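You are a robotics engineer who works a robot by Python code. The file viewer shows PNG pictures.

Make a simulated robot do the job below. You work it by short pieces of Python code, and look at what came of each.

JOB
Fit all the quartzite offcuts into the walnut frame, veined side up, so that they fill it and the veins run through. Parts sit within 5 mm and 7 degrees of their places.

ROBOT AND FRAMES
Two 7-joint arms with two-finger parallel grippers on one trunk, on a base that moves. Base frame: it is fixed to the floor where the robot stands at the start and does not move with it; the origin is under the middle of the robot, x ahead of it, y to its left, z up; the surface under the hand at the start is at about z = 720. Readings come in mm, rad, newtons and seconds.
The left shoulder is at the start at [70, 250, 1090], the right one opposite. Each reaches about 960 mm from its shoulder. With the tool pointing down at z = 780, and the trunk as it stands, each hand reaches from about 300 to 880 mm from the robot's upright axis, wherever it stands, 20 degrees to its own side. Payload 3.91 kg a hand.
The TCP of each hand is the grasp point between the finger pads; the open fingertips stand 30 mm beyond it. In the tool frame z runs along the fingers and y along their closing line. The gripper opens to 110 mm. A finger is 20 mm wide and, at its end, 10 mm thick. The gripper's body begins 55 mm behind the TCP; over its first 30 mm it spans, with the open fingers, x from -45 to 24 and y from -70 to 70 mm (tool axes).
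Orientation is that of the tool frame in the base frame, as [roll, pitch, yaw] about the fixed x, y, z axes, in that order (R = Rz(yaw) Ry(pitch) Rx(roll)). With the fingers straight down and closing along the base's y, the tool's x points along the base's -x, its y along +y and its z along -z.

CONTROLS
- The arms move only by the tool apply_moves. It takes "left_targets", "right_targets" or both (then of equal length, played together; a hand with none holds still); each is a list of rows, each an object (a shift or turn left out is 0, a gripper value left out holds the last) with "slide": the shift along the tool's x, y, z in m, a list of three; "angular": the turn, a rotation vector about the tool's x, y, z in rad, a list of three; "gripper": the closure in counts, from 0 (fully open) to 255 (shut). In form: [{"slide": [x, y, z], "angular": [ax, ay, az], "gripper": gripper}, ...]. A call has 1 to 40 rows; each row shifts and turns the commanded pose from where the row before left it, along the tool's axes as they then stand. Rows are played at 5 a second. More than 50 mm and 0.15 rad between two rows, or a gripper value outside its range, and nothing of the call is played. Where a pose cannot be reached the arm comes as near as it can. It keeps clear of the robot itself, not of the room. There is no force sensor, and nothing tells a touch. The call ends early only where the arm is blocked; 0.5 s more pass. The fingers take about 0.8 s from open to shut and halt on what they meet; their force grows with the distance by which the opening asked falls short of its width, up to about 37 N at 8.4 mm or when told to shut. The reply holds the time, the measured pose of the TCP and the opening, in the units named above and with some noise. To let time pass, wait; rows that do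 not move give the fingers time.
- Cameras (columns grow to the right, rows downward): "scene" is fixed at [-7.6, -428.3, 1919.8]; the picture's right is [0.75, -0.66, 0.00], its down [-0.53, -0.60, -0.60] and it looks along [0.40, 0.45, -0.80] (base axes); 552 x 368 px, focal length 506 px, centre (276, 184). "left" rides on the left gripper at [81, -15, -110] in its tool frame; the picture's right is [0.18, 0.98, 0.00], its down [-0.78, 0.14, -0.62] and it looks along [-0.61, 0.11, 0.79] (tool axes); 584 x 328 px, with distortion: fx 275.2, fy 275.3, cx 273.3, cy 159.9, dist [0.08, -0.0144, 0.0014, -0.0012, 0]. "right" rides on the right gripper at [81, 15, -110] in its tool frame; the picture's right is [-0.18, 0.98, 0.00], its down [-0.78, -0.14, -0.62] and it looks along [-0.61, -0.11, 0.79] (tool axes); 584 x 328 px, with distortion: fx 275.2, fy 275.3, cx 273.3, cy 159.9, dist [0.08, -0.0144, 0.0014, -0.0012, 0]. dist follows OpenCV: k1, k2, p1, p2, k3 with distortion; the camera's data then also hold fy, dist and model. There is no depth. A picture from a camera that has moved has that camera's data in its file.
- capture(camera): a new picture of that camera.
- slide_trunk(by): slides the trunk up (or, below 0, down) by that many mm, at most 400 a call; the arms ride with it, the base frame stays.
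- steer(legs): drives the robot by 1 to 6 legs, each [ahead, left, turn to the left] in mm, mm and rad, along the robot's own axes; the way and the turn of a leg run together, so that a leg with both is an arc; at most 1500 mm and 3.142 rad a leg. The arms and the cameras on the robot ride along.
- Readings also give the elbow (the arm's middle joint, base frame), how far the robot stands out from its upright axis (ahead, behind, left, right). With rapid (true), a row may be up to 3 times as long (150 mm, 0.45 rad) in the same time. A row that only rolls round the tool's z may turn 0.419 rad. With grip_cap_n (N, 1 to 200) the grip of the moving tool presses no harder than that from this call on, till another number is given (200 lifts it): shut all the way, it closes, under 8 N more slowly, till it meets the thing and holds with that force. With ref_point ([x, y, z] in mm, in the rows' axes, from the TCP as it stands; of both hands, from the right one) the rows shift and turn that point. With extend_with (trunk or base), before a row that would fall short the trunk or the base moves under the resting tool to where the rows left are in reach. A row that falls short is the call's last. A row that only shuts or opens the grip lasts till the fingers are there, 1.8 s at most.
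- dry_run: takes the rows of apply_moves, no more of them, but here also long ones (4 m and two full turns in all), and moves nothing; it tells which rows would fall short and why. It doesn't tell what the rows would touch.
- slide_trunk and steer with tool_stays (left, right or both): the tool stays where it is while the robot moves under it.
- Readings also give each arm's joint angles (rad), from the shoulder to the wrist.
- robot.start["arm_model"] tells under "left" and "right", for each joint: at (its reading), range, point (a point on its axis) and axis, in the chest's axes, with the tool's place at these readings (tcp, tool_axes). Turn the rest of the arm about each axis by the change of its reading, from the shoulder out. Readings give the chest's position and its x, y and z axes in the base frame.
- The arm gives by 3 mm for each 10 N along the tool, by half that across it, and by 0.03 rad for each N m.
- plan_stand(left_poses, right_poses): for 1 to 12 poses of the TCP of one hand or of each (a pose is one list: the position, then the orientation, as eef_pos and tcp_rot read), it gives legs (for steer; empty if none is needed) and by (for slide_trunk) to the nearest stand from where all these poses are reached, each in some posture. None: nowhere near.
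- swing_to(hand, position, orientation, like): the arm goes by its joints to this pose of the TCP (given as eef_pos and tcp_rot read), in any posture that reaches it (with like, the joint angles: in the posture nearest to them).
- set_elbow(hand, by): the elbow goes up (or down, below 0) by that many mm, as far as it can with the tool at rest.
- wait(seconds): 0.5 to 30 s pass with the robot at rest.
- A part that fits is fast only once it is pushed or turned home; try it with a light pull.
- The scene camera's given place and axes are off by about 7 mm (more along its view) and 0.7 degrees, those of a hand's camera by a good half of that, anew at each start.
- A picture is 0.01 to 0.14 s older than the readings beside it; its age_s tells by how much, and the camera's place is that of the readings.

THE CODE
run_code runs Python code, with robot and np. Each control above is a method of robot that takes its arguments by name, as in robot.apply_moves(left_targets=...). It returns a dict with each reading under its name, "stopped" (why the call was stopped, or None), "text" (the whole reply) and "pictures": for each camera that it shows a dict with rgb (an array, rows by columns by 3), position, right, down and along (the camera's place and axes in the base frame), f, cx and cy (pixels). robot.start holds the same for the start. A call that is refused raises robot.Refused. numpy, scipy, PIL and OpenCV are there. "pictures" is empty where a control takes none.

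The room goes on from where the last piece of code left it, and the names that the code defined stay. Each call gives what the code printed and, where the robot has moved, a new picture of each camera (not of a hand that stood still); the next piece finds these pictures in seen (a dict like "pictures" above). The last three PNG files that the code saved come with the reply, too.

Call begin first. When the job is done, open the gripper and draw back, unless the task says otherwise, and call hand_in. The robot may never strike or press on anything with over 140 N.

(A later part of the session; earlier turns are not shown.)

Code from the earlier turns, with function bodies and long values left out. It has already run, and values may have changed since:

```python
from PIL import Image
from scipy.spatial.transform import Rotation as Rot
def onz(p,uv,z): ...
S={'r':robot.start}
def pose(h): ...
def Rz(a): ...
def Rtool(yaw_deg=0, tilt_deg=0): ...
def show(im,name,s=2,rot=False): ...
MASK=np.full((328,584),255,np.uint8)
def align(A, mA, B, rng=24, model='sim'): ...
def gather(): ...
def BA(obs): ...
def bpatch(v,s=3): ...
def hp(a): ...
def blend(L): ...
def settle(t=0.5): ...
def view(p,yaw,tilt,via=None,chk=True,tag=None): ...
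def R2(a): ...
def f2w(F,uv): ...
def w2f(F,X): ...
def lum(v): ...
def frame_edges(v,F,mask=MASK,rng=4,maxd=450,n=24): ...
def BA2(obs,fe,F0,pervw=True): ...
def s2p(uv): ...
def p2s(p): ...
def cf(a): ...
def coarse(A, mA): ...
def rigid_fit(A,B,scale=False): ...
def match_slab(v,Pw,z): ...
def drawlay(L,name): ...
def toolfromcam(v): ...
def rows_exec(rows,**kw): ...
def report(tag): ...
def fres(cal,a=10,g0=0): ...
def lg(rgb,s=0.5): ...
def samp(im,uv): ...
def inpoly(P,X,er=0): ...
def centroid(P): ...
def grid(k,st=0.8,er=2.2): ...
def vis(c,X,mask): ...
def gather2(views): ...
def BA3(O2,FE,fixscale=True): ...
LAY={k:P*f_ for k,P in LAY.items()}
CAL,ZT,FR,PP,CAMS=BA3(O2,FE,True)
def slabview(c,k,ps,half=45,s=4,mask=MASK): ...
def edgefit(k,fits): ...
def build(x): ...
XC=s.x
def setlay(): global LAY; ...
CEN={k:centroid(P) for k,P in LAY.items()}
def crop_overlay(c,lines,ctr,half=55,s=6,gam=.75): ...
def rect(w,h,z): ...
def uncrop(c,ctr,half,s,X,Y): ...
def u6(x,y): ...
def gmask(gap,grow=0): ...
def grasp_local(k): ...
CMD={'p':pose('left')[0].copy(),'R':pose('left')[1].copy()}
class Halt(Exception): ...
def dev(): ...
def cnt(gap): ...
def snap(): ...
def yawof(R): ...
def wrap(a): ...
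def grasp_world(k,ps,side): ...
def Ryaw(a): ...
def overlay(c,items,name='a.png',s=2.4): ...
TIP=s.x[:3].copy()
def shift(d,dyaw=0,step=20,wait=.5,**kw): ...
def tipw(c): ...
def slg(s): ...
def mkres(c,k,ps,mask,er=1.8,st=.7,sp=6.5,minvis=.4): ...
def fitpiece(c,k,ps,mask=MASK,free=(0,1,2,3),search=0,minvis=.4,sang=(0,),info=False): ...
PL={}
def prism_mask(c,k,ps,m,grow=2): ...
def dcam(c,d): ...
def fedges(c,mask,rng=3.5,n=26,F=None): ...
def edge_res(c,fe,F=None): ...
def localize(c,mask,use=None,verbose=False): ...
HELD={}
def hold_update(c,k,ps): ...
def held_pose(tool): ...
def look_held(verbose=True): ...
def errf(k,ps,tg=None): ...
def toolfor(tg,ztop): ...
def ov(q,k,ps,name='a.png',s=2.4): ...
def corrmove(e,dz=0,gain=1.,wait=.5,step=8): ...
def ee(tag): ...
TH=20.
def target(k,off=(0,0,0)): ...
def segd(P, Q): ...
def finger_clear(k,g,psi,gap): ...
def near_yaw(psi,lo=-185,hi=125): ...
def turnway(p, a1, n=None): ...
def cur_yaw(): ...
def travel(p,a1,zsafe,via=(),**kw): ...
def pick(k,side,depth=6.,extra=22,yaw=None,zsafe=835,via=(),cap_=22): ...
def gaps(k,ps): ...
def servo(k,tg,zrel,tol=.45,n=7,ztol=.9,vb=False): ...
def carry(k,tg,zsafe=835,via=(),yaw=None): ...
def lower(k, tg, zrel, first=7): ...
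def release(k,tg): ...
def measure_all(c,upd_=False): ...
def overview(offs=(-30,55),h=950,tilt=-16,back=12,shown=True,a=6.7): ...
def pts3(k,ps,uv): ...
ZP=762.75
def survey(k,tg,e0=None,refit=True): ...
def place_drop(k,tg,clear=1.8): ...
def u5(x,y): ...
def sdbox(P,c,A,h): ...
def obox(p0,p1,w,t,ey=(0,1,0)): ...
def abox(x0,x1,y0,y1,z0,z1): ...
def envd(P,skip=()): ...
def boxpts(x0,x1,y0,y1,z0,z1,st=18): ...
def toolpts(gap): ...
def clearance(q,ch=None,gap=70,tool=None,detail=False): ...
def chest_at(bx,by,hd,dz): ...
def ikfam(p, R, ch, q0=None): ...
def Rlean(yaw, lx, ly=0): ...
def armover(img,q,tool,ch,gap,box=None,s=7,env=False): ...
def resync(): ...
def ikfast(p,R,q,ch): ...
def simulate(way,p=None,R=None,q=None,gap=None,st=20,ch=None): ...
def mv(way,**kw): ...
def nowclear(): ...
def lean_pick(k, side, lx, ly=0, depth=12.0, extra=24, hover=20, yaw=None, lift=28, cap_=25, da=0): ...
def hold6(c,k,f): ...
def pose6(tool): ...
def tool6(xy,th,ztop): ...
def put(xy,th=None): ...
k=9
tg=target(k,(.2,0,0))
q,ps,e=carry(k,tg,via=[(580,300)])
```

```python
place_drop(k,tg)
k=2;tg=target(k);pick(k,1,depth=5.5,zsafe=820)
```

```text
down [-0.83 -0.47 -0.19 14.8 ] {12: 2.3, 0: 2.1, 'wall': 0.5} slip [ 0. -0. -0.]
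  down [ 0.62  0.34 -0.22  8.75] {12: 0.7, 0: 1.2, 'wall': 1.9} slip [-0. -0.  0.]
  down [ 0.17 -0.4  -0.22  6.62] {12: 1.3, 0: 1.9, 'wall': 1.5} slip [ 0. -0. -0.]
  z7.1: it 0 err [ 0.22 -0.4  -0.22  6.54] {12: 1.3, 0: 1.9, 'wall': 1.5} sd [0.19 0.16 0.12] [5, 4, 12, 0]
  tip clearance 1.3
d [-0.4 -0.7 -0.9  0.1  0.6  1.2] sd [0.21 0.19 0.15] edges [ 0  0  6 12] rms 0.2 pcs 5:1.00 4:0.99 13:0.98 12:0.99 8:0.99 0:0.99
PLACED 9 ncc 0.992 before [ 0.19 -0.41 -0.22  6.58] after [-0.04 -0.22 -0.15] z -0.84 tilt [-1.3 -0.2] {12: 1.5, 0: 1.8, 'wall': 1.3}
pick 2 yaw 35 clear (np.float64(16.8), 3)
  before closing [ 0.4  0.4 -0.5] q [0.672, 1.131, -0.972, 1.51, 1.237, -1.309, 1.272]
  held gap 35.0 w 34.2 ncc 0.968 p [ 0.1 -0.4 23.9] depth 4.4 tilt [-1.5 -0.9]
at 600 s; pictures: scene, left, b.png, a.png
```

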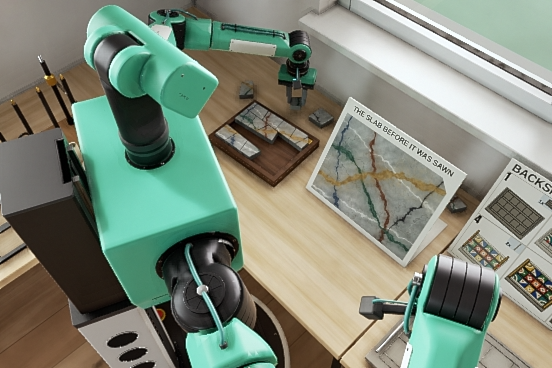

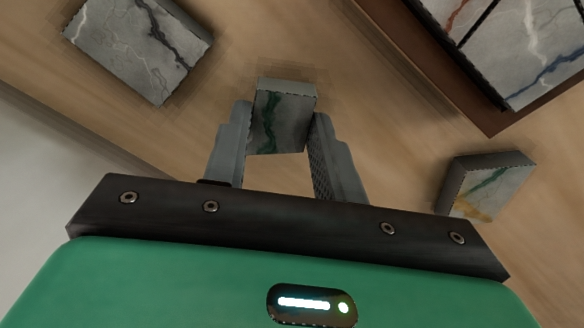

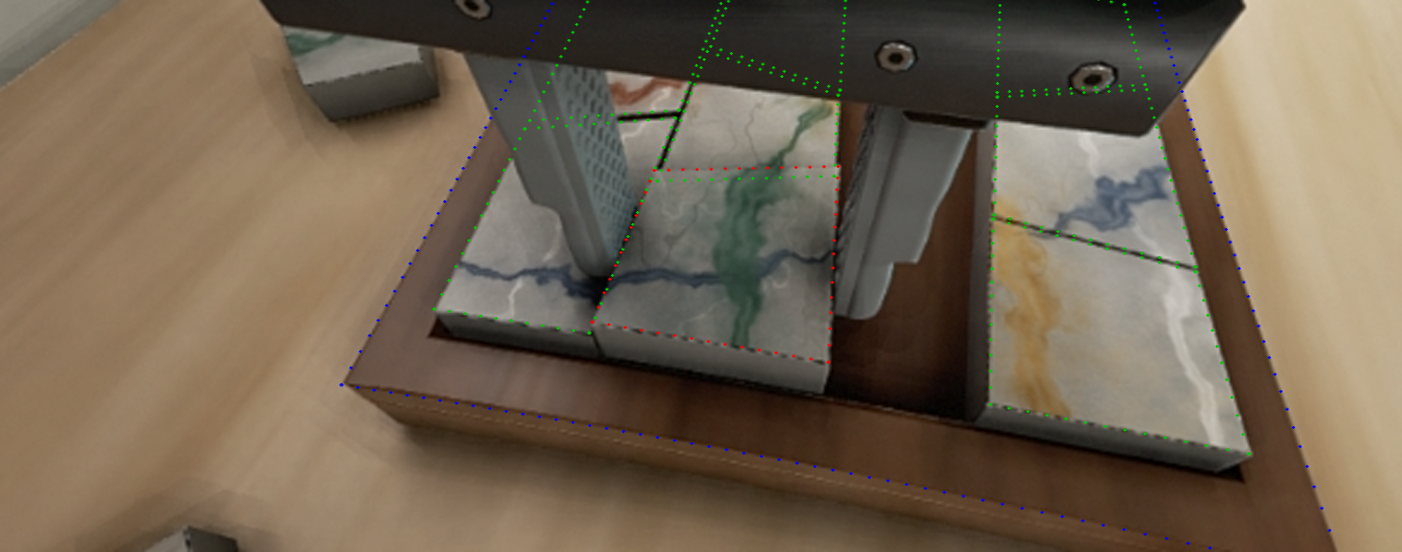

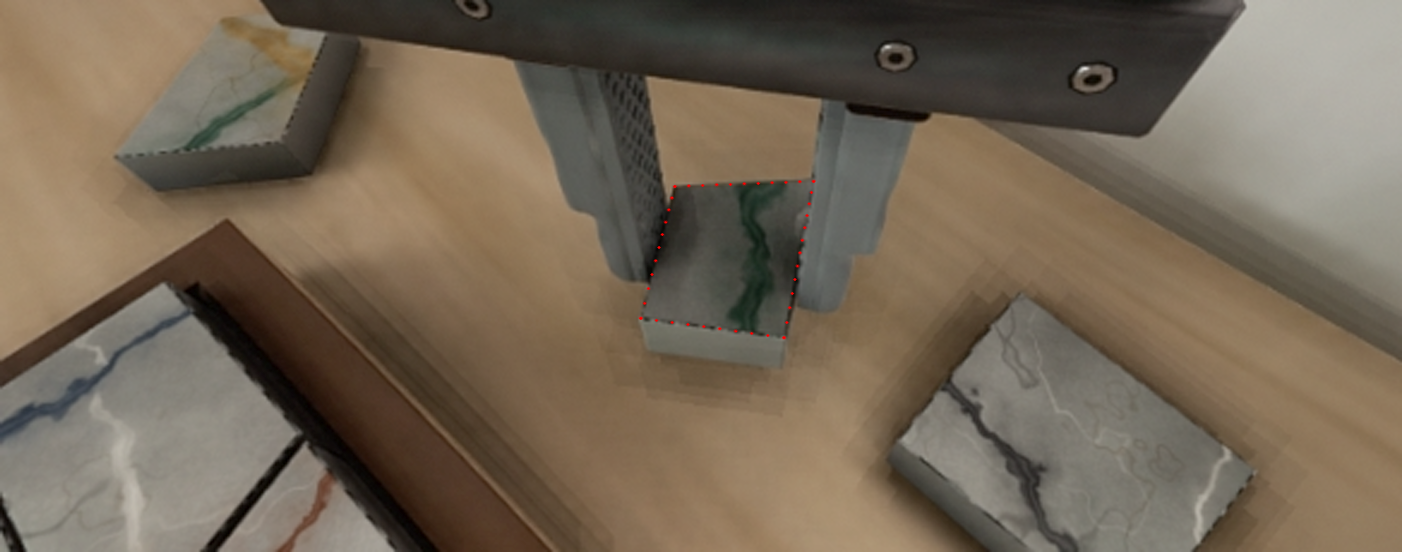

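```python
tg=target(k,(-.2,.1,0))
q,ps,e=carry(k,tg,zsafe=822,via=[(760,420)])
c=snap();ps=held_pose(c['tool']);ims=[]
for dz in (0,1.5):
    p_=ps.copy();p_[3]+=dz;f=fitpiece(c,k,p_,c['mask'],free=(0,1,2));print(f,TIP[2]-(c['tool'][1].T@(f[0][[0,1,3]]-c['tool'][0]))[2])
    T=pts3(k,f[0],np.vstack([LAY[k],LAY[k][:1]]));ims.append(crop_overlay(c,[(T,(255,0,0)),(T-[0,0,TH],(0,255,0))],T.mean(0)-[0,0,5],52,8))
Image.fromarray(np.hstack(ims)).save('a.png')
```

```text
z22.5: it 3 err [-0.25  0.09  0.19 22.82] {'wall': 1.2} sd [0.22 0.25 0.19] [11, 10]
(array([601.095, 284.978,  -6.163, 785.588]), 0.982, 0.98) 5.4667554881116835
(array([601.296, 284.116,  -6.164, 787.088]), 0.98, 0.97) 6.96972892981583
at 608 s; pictures: scene, left, a.png
```

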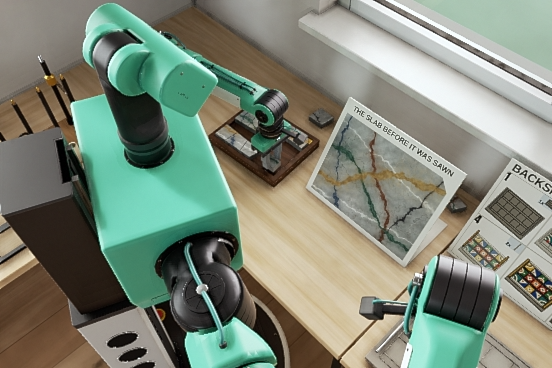

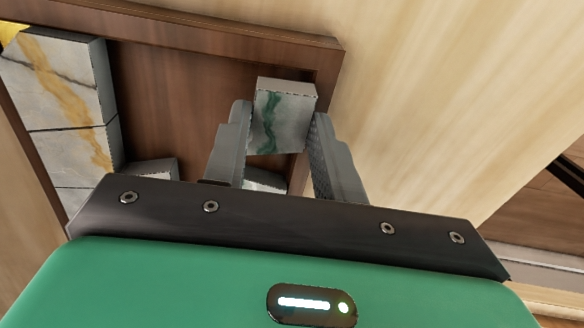

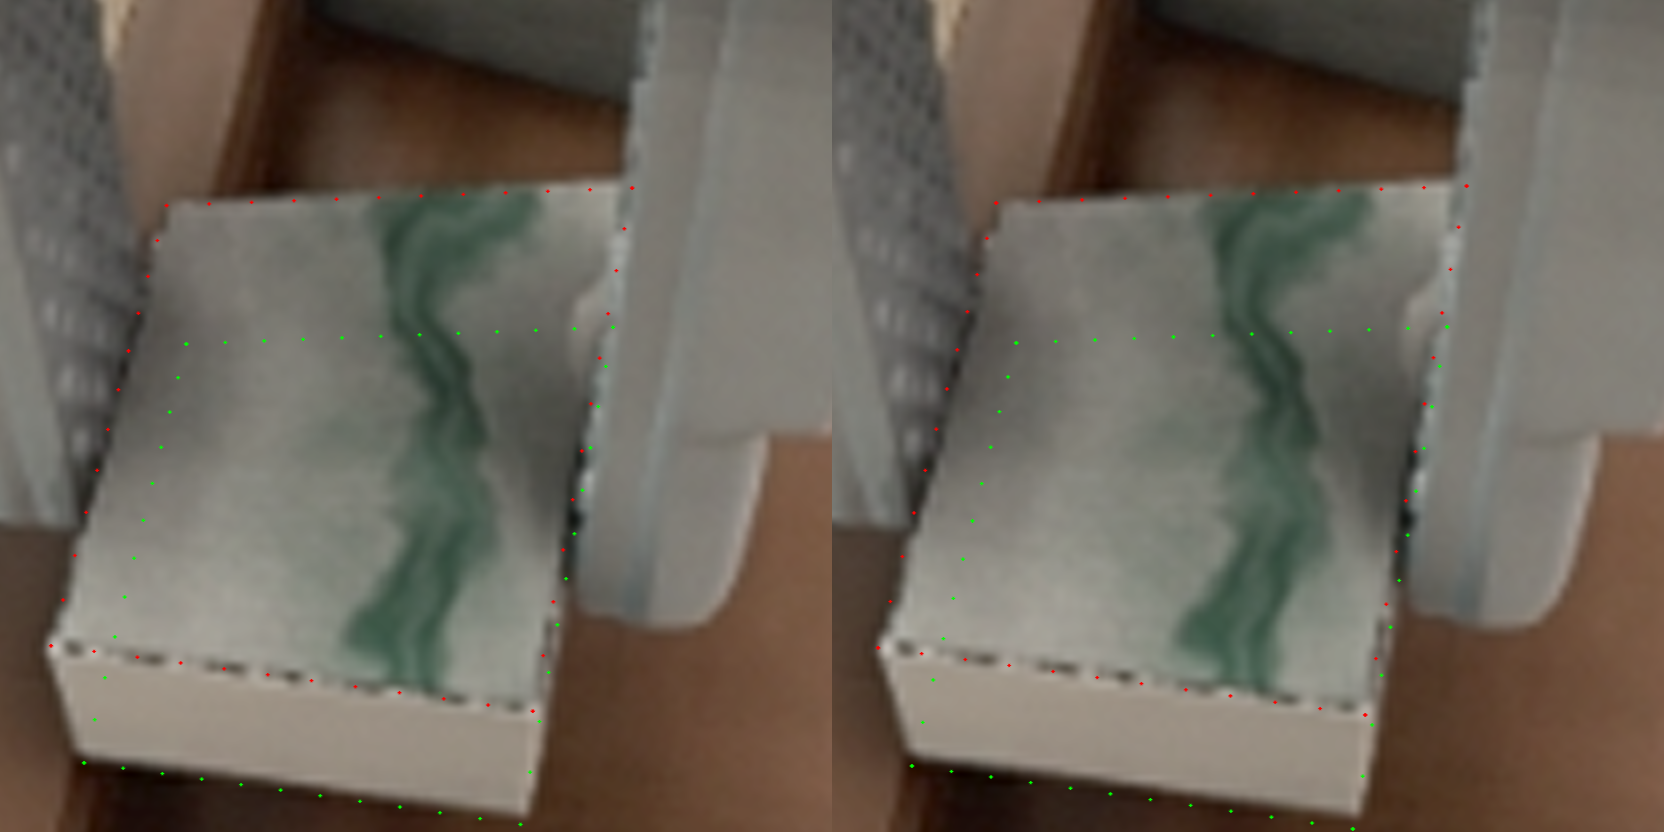

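```python
TH=18.3
servo(k,tg,TH+2.2)
q,ps,e=lower(k,tg,1.0);release(k,tg)
k=3;g,psi,w=grasp_world(k,PP[k],-1);a1=near_yaw(psi);print(a1)
travel((760,360,830),a1,830)
mv([((800,350,815),Rlean(a1,9))],check=True)
lean_pick(3,-1,9)
```

```text
z20.5: it 1 err [-0.17  0.12  0.29 19.89] {'wall': 1.2} sd [0.22 0.25 0.19] [11, 10]
  down [ 0.51  0.06  0.15 13.3 ] {'wall': 0.8} slip [-0.  0.  0.]
  down [-0.36  0.28  0.13  6.16] {'wall': 1.4} slip [ 0.1 -0.  -0.1]
  down [-0.03 -0.49  0.19  1.16] {'wall': 0.6} slip [ 0.2 -0.  -0.2]
  z1.0: it 0 err [-0.06 -0.49  0.2   1.12] {'wall': 0.6} sd [0.22 0.29 0.22] [11]
d [-0.3 -1.   0.8  0.  -0.9  0.5] sd [0.24 0.22 0.2 ] edges [0 0 9 8] rms 0.4 pcs 7:0.96 11:1.00 10:0.99 8:0.98
PLACED 2 ncc 0.991 before [-0.06 -0.49  0.21  1.12] after [-0.23 -0.5  -0.12] z -0.17 tilt [-1.2 -1.3] {'wall': 0.6}
-2.7575375366859447
hover [(37.6, 'drum', 'sill'), (49.5, 'flange', 'sill'), (55.6, 'body', 'sill'), (63.6, 'fore', 'sill')]
  before closing [-0.1 -0.2  0.6] [(37.3, 'drum', 'sill'), (60.7, 'flange', 'sill'), (63.2, 'fore', 'sill'), (76.0, 'body', 'wall')]
  gap 58.1 w 56.9
  held ncc (0.987, 0.95) p [-1.4  0.6 15.6] tilt [-0.7 -0.1] gap 58.1
at 627 s; pictures: scene, left, b.png, a.png
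```

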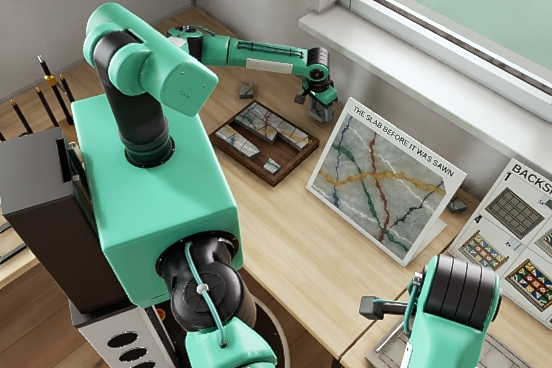

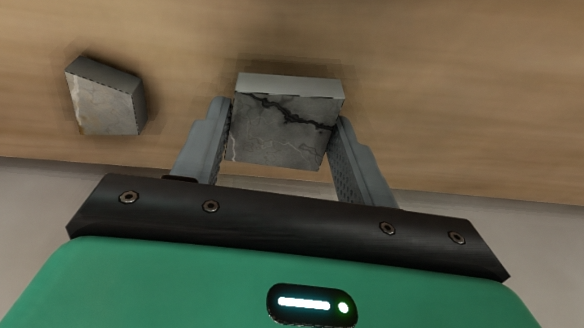

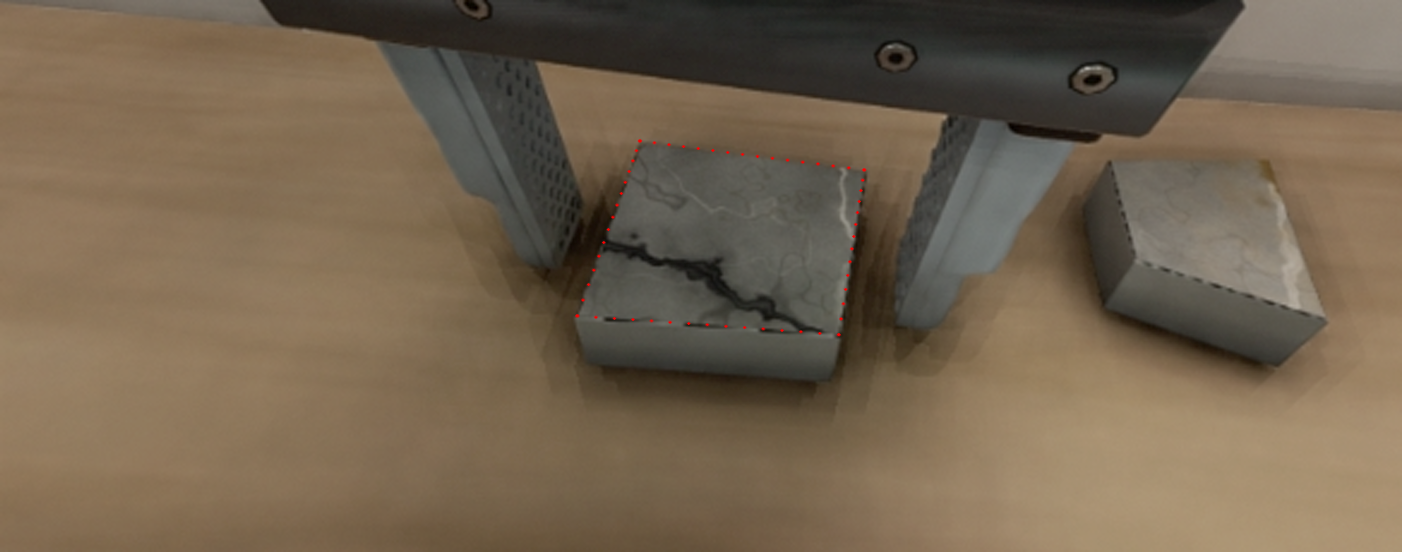

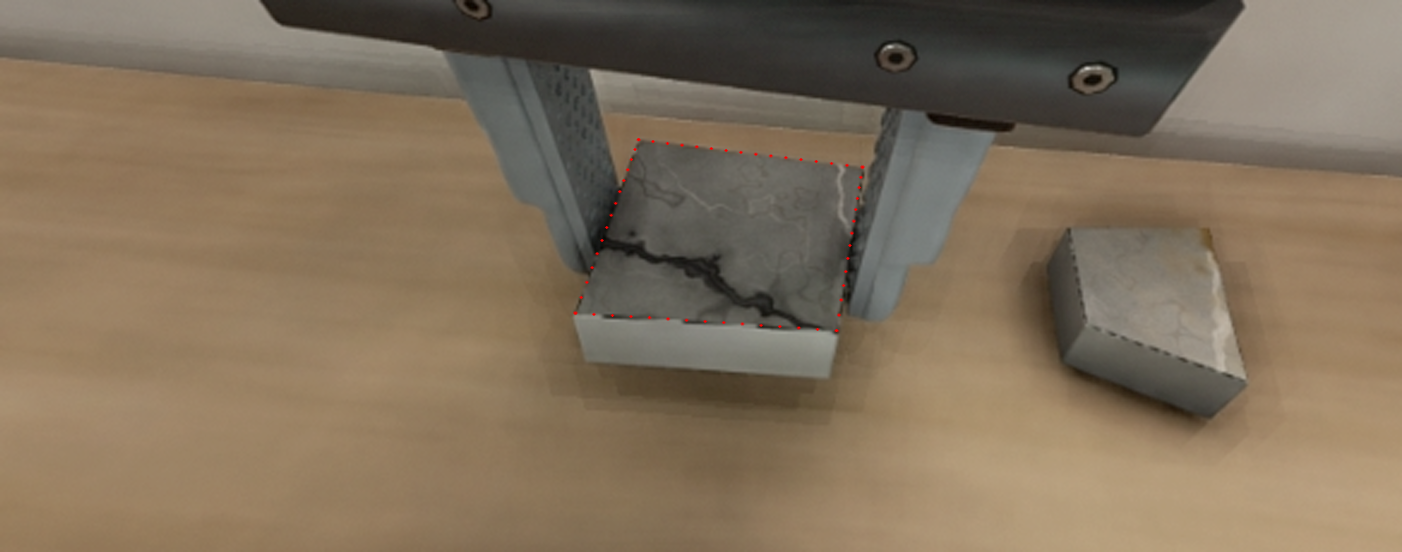

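```python
def uo(X,Y,s=2.4): return np.array([584-X/s-.5,230-Y/s-.5])
c=snap();c14=c
Pw=onz(c,[uo(1069,228),uo(1210,228),uo(1247,378),uo(1087,327)],ZT);print(Pw)
toS,info=match_slab(c,Pw,ZT);print(info,toS(Pw),LAY[14],LAY[16],sep='\n')
shift([-15,0,25],step=8)
mv([(np.array([790,420,835.]),None),(np.array([680,600,835.]),None)],step=20,check=True)
put((650,630),np.radians(88))
```

```text
[[904.144 249.857 740.383]
 [910.555 210.035 740.383]
 [861.169 219.809 740.383]
 [869.704 253.166 740.383]]
(0.77, 0.77, np.float64(0.14), 'scale', np.float64(0.771))
[[-154.869   95.466]
 [-149.15   126.046]
 [-115.842  106.085]
 [-130.728   84.092]]
[[22.565 40.913]
 [71.146 37.943]
 [71.146  5.014]
 [33.587  3.304]]
[[ 72.854  37.839]
 [118.75   35.034]
 [118.75    7.182]
 [ 72.854   5.092]]
  held ncc (0.988, 0.96) p [-1.4  0.6 15.6] tilt [-0.3 -0.1] gap 58.1
  releasing at 1.4 [-0.3 -0. ]
  staged 3 (array([648.96 , 633.879,   1.538, 741.509]), 0.994, 1.0) 88.12538424284203
at 640 s; pictures: scene, left, a.png
```

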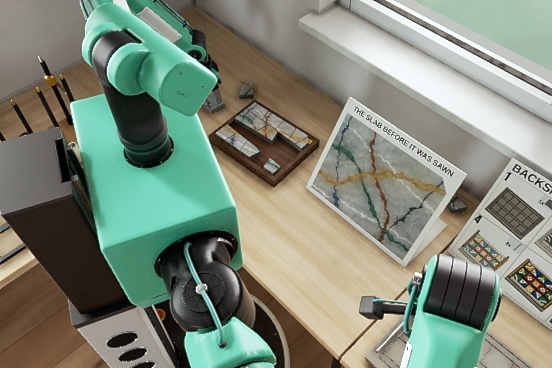

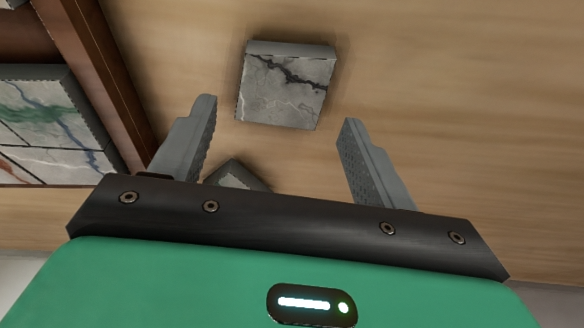

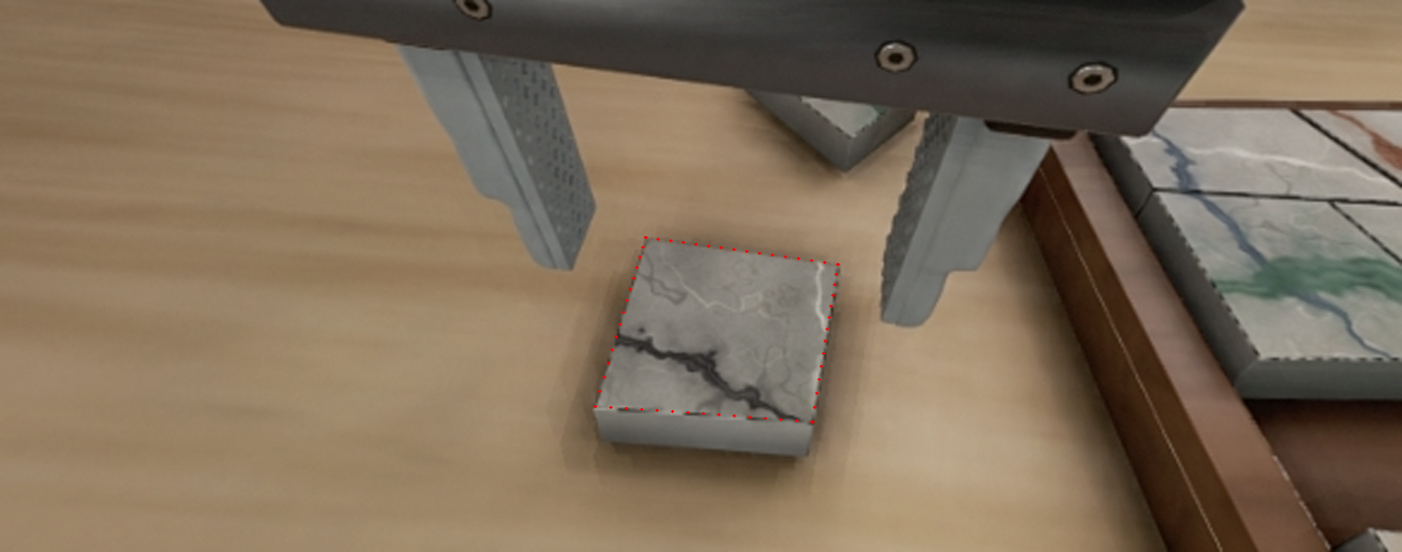

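```python
def setcut(i,u,sl):
    global CEN
    XC[7+2*i:9+2*i]=(u,sl);setlay()
    for j in (14,16): CEN[j]=centroid(LAY[j])
setcut(6,71.5,.14);print(LAY[14],LAY[16])
def posefrom(k,Pw):
    d=LAY[k]-CEN[k];th,t,sc_=rigid_fit(np.c_[d[:,1],-d[:,0]],np.array(Pw)[:,:2]);res=np.abs(pts3(k,[*t,th,ZT],LAY[k])[:,:2]-np.array(Pw)[:,:2]).max()
    return np.array([*t,th,ZT]),round(sc_,3),round(res,1)
ps,sc_,res=posefrom(14,Pw[[1,2,3,0]]);print(ps,sc_,res)
f=fitpiece(c14,14,ps,c14['mask'],search=1.5);print(f);PP[14]=np.r_[f[0][:3],ZT]
g,psi,w=grasp_world(14,PP[14],1);a1=near_yaw(psi)
mv([(CMD['p']+[0,0,40],None),((770,380,840),Rlean(a1,8)),((830,290,810),Rlean(a1,11))],step=25,check=True);cur_yaw()
lean_pick(14,1,11)
```

```text
[[22.565 40.913]
 [72.786 37.843]
 [68.17   4.879]
 [33.587  3.304]] [[ 74.496  37.739]
 [118.75   35.034]
 [118.75    7.182]
 [ 69.907   4.958]]
[886.785 232.092  -1.7   740.383] 1.013 0.8
(array([886.521, 232.065,  -1.703, 740.445]), 0.968, 1.0)
hover [(23.9, 'drum', 'sill'), (24.7, 'cam', 'board'), (27.9, 'drum', 'board'), (30.9, 'fore', 'board')]
  before closing [ 0.3 -0.5 -0.1] [(23.6, 'drum', 'sill'), (23.7, 'drum', 'board'), (26.7, 'cam', 'board'), (36.8, 'bracket', 'board')]
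  gap 37.1 w 35.3
  held ncc (0.892, 0.97) p [-0.9 -1.3 16.7] tilt [-0.4  0.6] gap 37.1
at 654 s; pictures: scene, left, b.png, a.png
```

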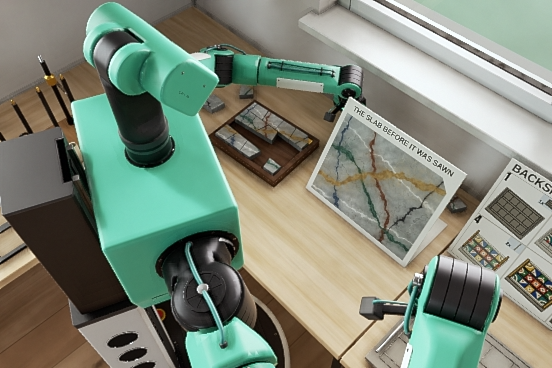

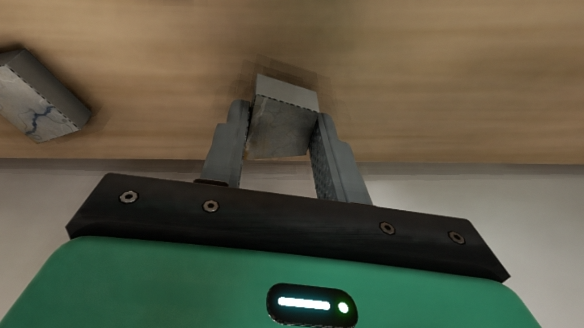

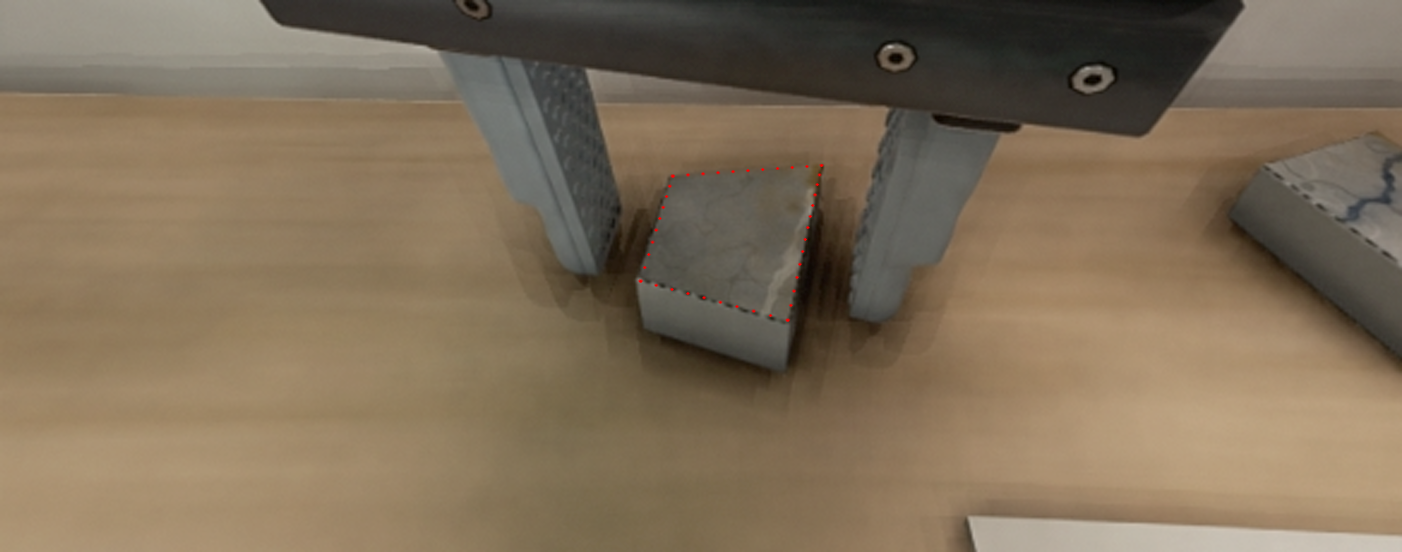

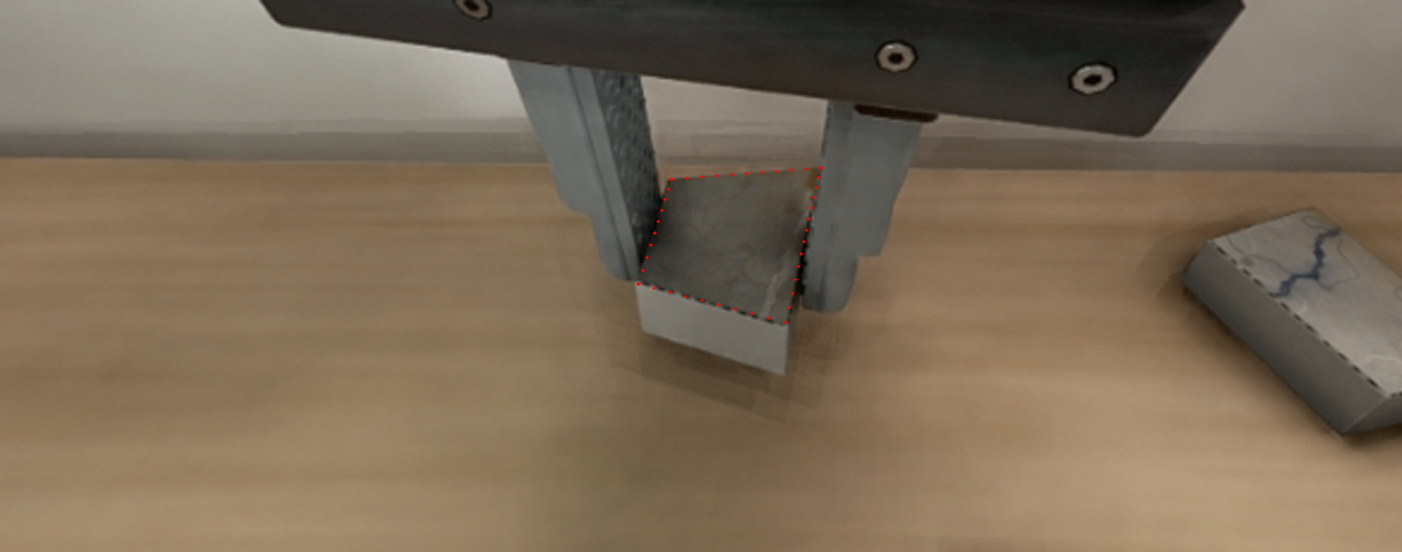

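```python
c=snap();Pw=onz(c,[uo(1210,242),uo(1312,209),uo(1390,395)],ZT);print(Pw,LAY[15])
# blue vein runs from the top edge to the bottom-right corner
P=LAY[15];d=P[[1,2,0]]-CEN[15];th,t,sc_=rigid_fit(np.c_[d[:,1],-d[:,0]],Pw[[1,0,2],:2]);print(th,t,sc_)
best=None
for idx,o in (([2,1,3],[0,1,2]),([1,2,0],[0,1,2]),([3,0,2],[0,1,2]),([0,3,1],[0,1,2])):
    d=P[idx]-CEN[15];th,t,sc_=rigid_fit(np.c_[d[:,1],-d[:,0]],Pw[o,:2]);f=fitpiece(c,15,[*t,th,ZT],c['mask'],search=3,free=(0,1,2));print(idx,sc_,f)
    if f and (best is None or f[1]>best[1]): best=f
PP[15]=best[0]
mv([(CMD['p']+[-10,60,8],None),(CMD['p']+[-45,150,12],None)],step=15,check=True)
put((828,430),np.radians(-97))
```

```text
[[913.547  98.512 740.383]
 [928.445  63.834 740.383]
 [868.275  82.601 740.383]] [[-118.75    -5.342]
 [ -69.643   -3.106]
 [ -65.249  -41.322]
 [-118.75   -37.497]]
1.8610208507024024 [897.506  74.175] 0.4369516180999738
[2, 1, 3] 0.5099273036584727 (array([897.046,  88.646,   0.94 , 740.383]), 0.153, 1.0)
[1, 2, 0] 0.9778096313270396 (array([898.037,  73.722,   1.844, 740.383]), 0.988, 0.79)
[3, 0, 2] 0.9714398748081117 (array([893.842,  71.21 ,  -1.289, 740.383]), 0.198, 0.64)
[0, 3, 1] 0.6301561089974734 (array([898.343,  91.694,  -2.25 , 740.383]), 0.115, 1.0)
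  held ncc (0.919, 0.96) p [-1.  -1.3 16.7] tilt [-0.4  0.3] gap 37.1
  releasing at 1.3 [0.  0.1]
  staged 14 (array([827.271, 432.028,  -1.693, 739.826]), 0.963, 1.0) -96.98912172554617
at 664 s; pictures: scene, left, a.png
```

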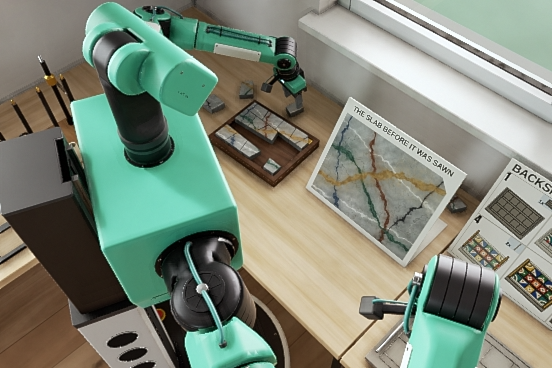

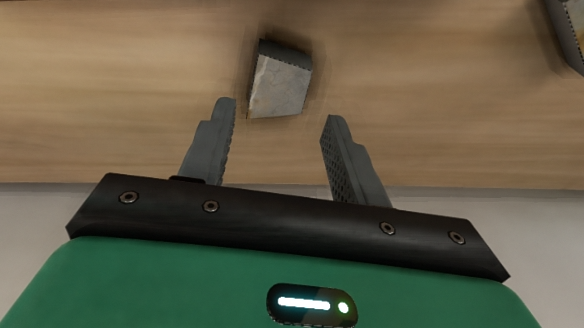

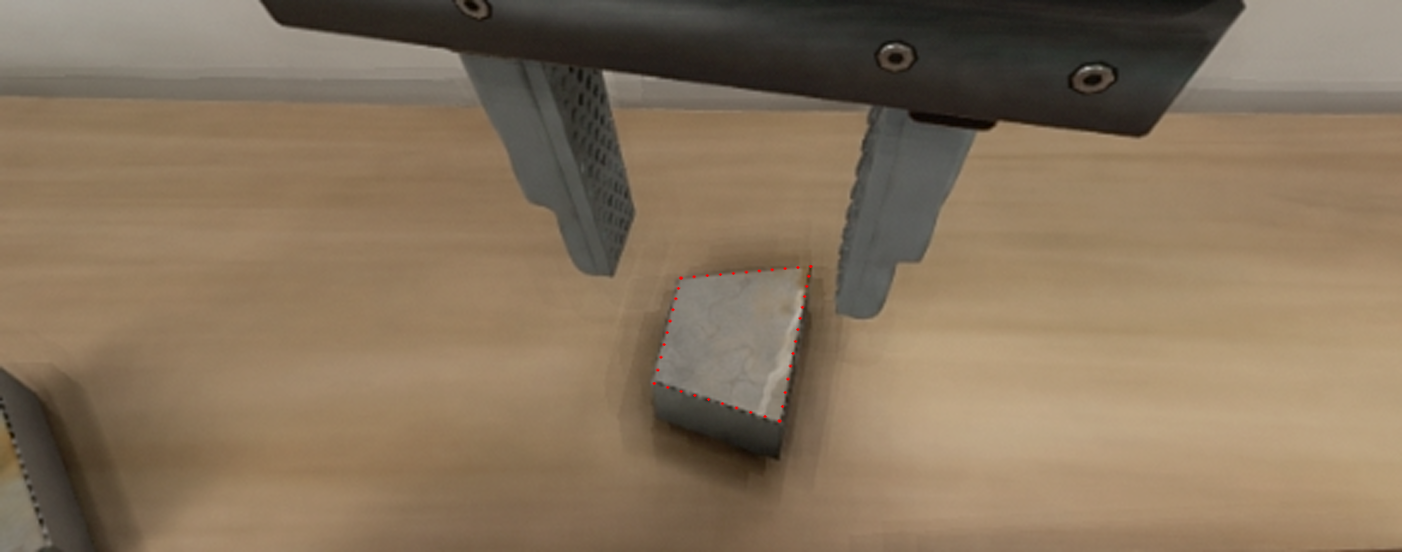

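```python
k=14;fits=[]
for a in (-50,35,-8):
    mv([(np.r_[PP[k][:2],800],Rtool(a,0))],wait=.5,check=True);cur_yaw()
    c=snap();f=fitpiece(c,k,PP[k],c['mask'],search=1.5);print(f);fits.append((c,f[0]))
_M=MASK;MASK=c['mask'];N14=edgefit(14,fits);MASK=_M;print(N14,LAY[14])
ims=[]
for c,ps in fits:
    T=pts3(k,ps,np.vstack([LAY[k],LAY[k][:1]]));ims.append(crop_overlay(c,[(T,(255,0,0))],T.mean(0)-[0,0,5],44,7,.6))
Image.fromarray(np.hstack(ims)).save('c.png')
pick(k,1,depth=5.5,zsafe=800)
```

```text
(array([828.069, 432.982,  -1.694, 740.245]), 0.969, 1.0)
(array([828.086, 432.857,  -1.689, 739.396]), 0.961, 0.99)
(array([826.973, 433.16 ,  -1.694, 740.702]), 0.964, 1.0)
[[22.455 40.716]
 [73.189 38.226]
 [67.288  4.074]
 [33.463  2.872]] [[22.565 40.913]
 [72.786 37.843]
 [68.17   4.879]
 [33.587  3.304]]
pick 14 yaw -7 clear (np.float64(37.4), 'frame')
  before closing [-0.1  0.1  0.4] q [0.595, 1.122, -0.881, 1.511, 1.213, -1.33, 0.513]
  held gap 36.9 w 35.3 ncc 0.869 p [ 0.8 -1.5 22.9] depth 5.5 tilt [-1.3  0.1]
Traceback (most recent call last):
  File "code75", line 11, in <module>
    pick(k,1,depth=5.5,zsafe=800)
    ~~~~^^^^^^^^^^^^^^^^^^^^^^^^^
  File "code51", line 58, in pick
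    if f[1]<.9 or np.abs(np.degrees(f6[0][4:])).max()>2.5: raise Halt('held check')
                                                           ^^^^^^^^^^^^^^^^^^^^^^^^
Halt: held check
at 679 s; pictures: scene, left, c.png
```

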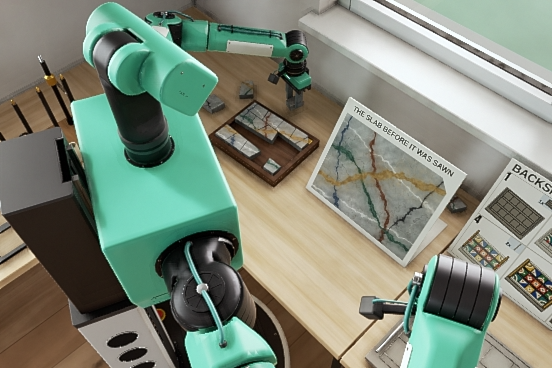

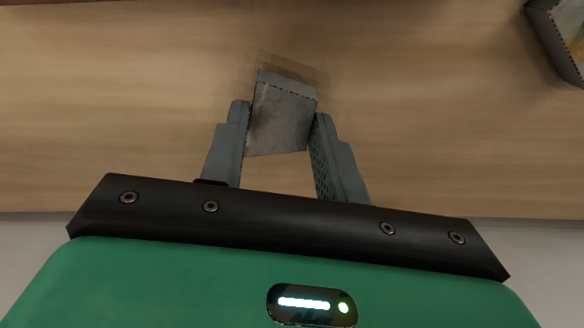

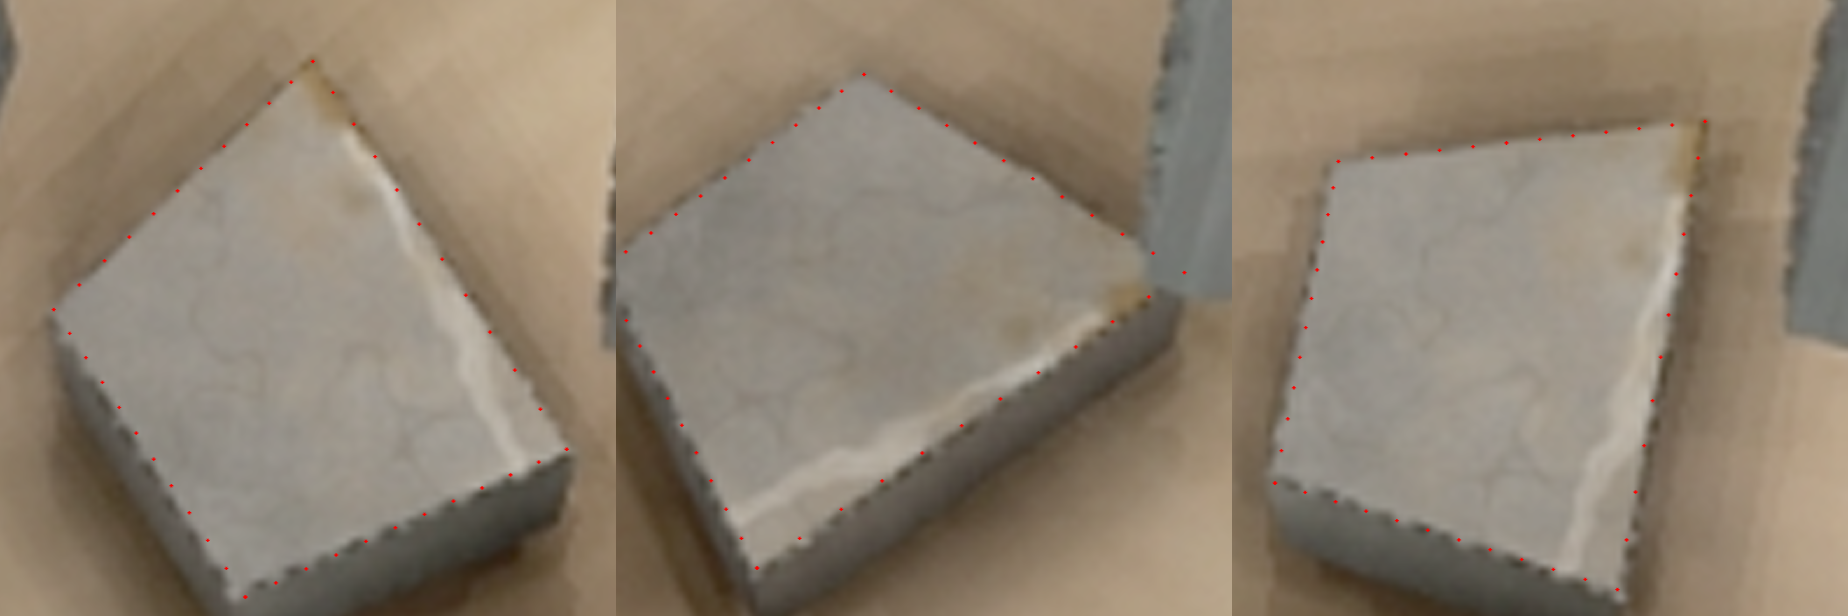

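```python
LAY[14]=np.array([[22.5,40.85],[73.0,38.1],[67.7,4.3],[33.5,2.9]])
LAY[16][0]=(74.7,37.75);LAY[16][3]=(69.5,4.9)
THR={14:.8}
def look_held(verbose=True):
    c=snap();k=HELD['k'];f=fitpiece(c,k,held_pose(c['tool']),c['mask'],free=HELD.get('free',(0,1,2,3)))
    if f is None or f[1]<THR.get(k,.9): raise Halt(f'held fit bad {f}')
    old=HELD['p'].copy(),HELD['a'];hold_update(c,k,f[0])
    q=localize(c,prism_mask(c,k,f[0],c['mask']),verbose=verbose);ps=held_pose(q['tool'])
    if verbose: print('  held ncc',f[1],'p',HELD['p'].round(2),'slip',(HELD['p']-old[0]).round(2),round(np.degrees(wrap(HELD['a']-old[1])),2))
    return q,ps
def carry(k,tg,zsafe=835,via=(),yaw=None):
    p,R=toolfor(tg,ZP+TH+9);a1=near_yaw(yawof(R)) if yaw is None else yaw
    travel(p,a1,zsafe,via,wait=.5)
    return servo(k,tg,TH+2.4,ztol=.8)
def zoom(q,k,ps,name='c.png',s=7,half=62):
    T=pts3(k,ps,np.vstack([LAY[k],LAY[k][:1]]));L=[(T,(255,0,0)),(T-[0,0,18],(0,0,255))]+[(pts3(j,PL[j],np.vstack([LAY[j],LAY[j][:1]])),(0,220,0)) for j in PL]
    Image.fromarray(crop_overlay(q,L,T.mean(0)-[0,0,5],half,s,.65)).save(name)
tg=target(k,(.1,.0,0))
q,ps,e=carry(k,tg,zsafe=822,via=[(760,400)]);q,ps=look_held();zoom(q,k,ps)
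```

```text
z20.7: it 2 err [ 0.41 -0.05 -0.12 20.65] {11: 2.0, 10: 1.7, 8: 2.2} sd [0.18 0.16 0.12] [7, 11, 10, 8, 2]
d [ 1.2 -0.1 -0.2  0.2 -1.2  0.3] sd [0.18 0.16 0.12] edges [ 0  0 11 14] rms 0.3 pcs 7:0.96 11:0.99 10:0.98 8:0.98 2:0.99
  held ncc 0.913 p [ 0.89 -1.48 22.78] slip [ 0.03 -0.02 -0.06] -0.03
at 687 s; pictures: scene, left, c.png
```

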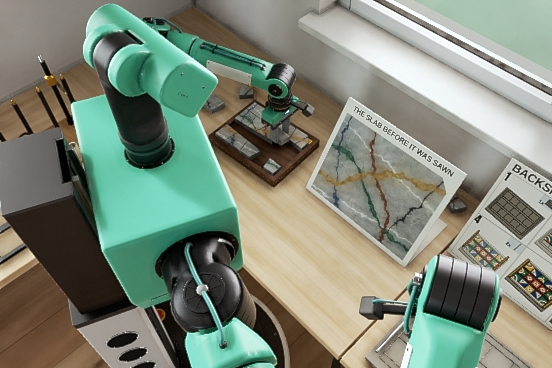

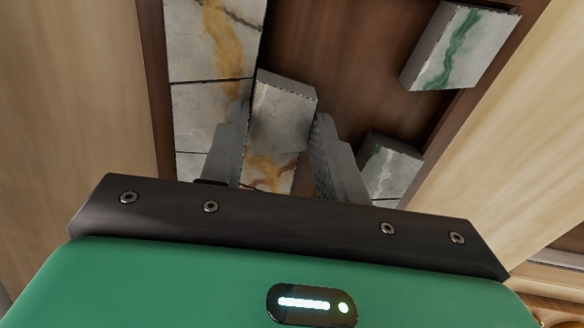

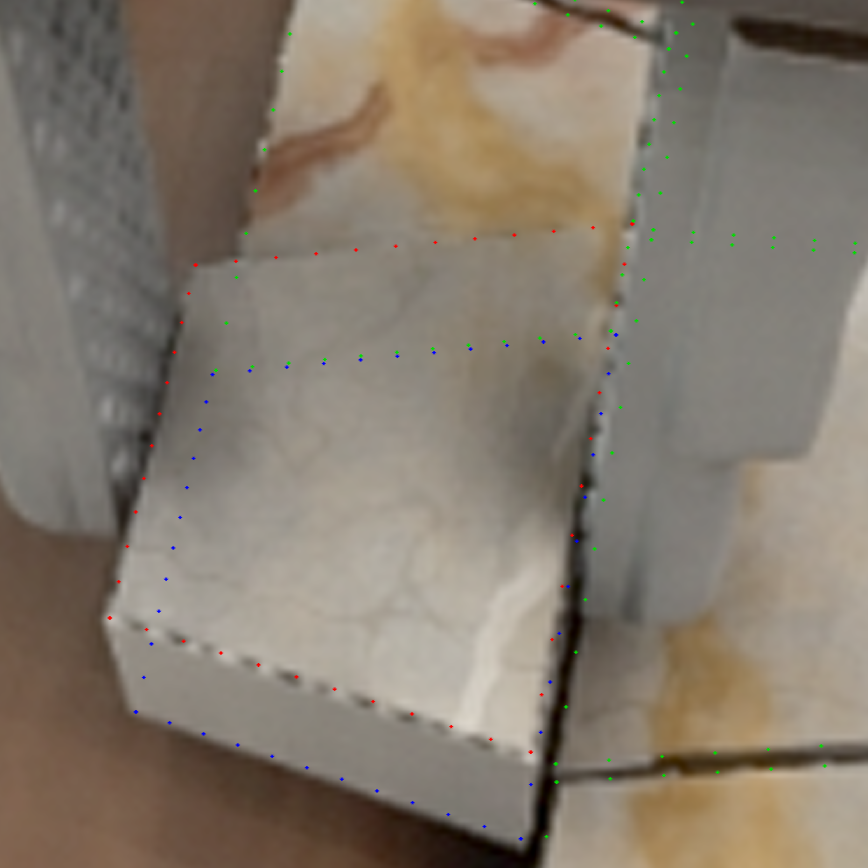

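```python
place_drop(k,target(k,(-.1,0,0)))
rows_exec([{'gripper':cnt(70)}])
travel((790,370,860),-85,860)
mv([((845,300,830),Rlean(-88,2,-12))],check=True,wait=.5);print(nowclear())
cA=snap();show(cA['rgb'],'c.png',2.5,True)
```

```text
down [ 0.26  1.08 -0.14 13.83] {11: 0.9, 10: 0.6, 8: 2.1} slip [0. 0. 0.]
  down [-0.03  0.2  -0.13  7.17] {11: 1.8, 10: 1.5, 8: 1.6} slip [ 0.1 -0.  -0.1]
  z7.3: it 0 err [-0.01  0.22 -0.17  7.21] {11: 1.8, 10: 1.4, 8: 1.6} sd [0.17 0.15 0.11] [7, 11, 10, 8, 2]
  tip clearance 1.6
d [ 0.2  1.4 -0.9  0.3 -0.5 -1.2] sd [0.2  0.19 0.15] edges [ 0  0 13 15] rms 0.3 pcs 7:0.96 11:1.00 10:0.97 12:0.97 8:0.99 2:0.99
PLACED 14 ncc 0.98 before [-0.    0.22 -0.17  7.22] after [-0.15  0.16 -0.02] z 0.0 tilt [-0.2 -0.5] {11: 1.8, 10: 1.5, 8: 1.5}
[(19.5, 'body', 'sill'), (38.4, 'drum', 'sill'), (46.8, 'flange', 'sill'), (63.4, 'fore', 'sill')]
at 702 s; pictures: scene, left, b.png, a.png, c.png
```

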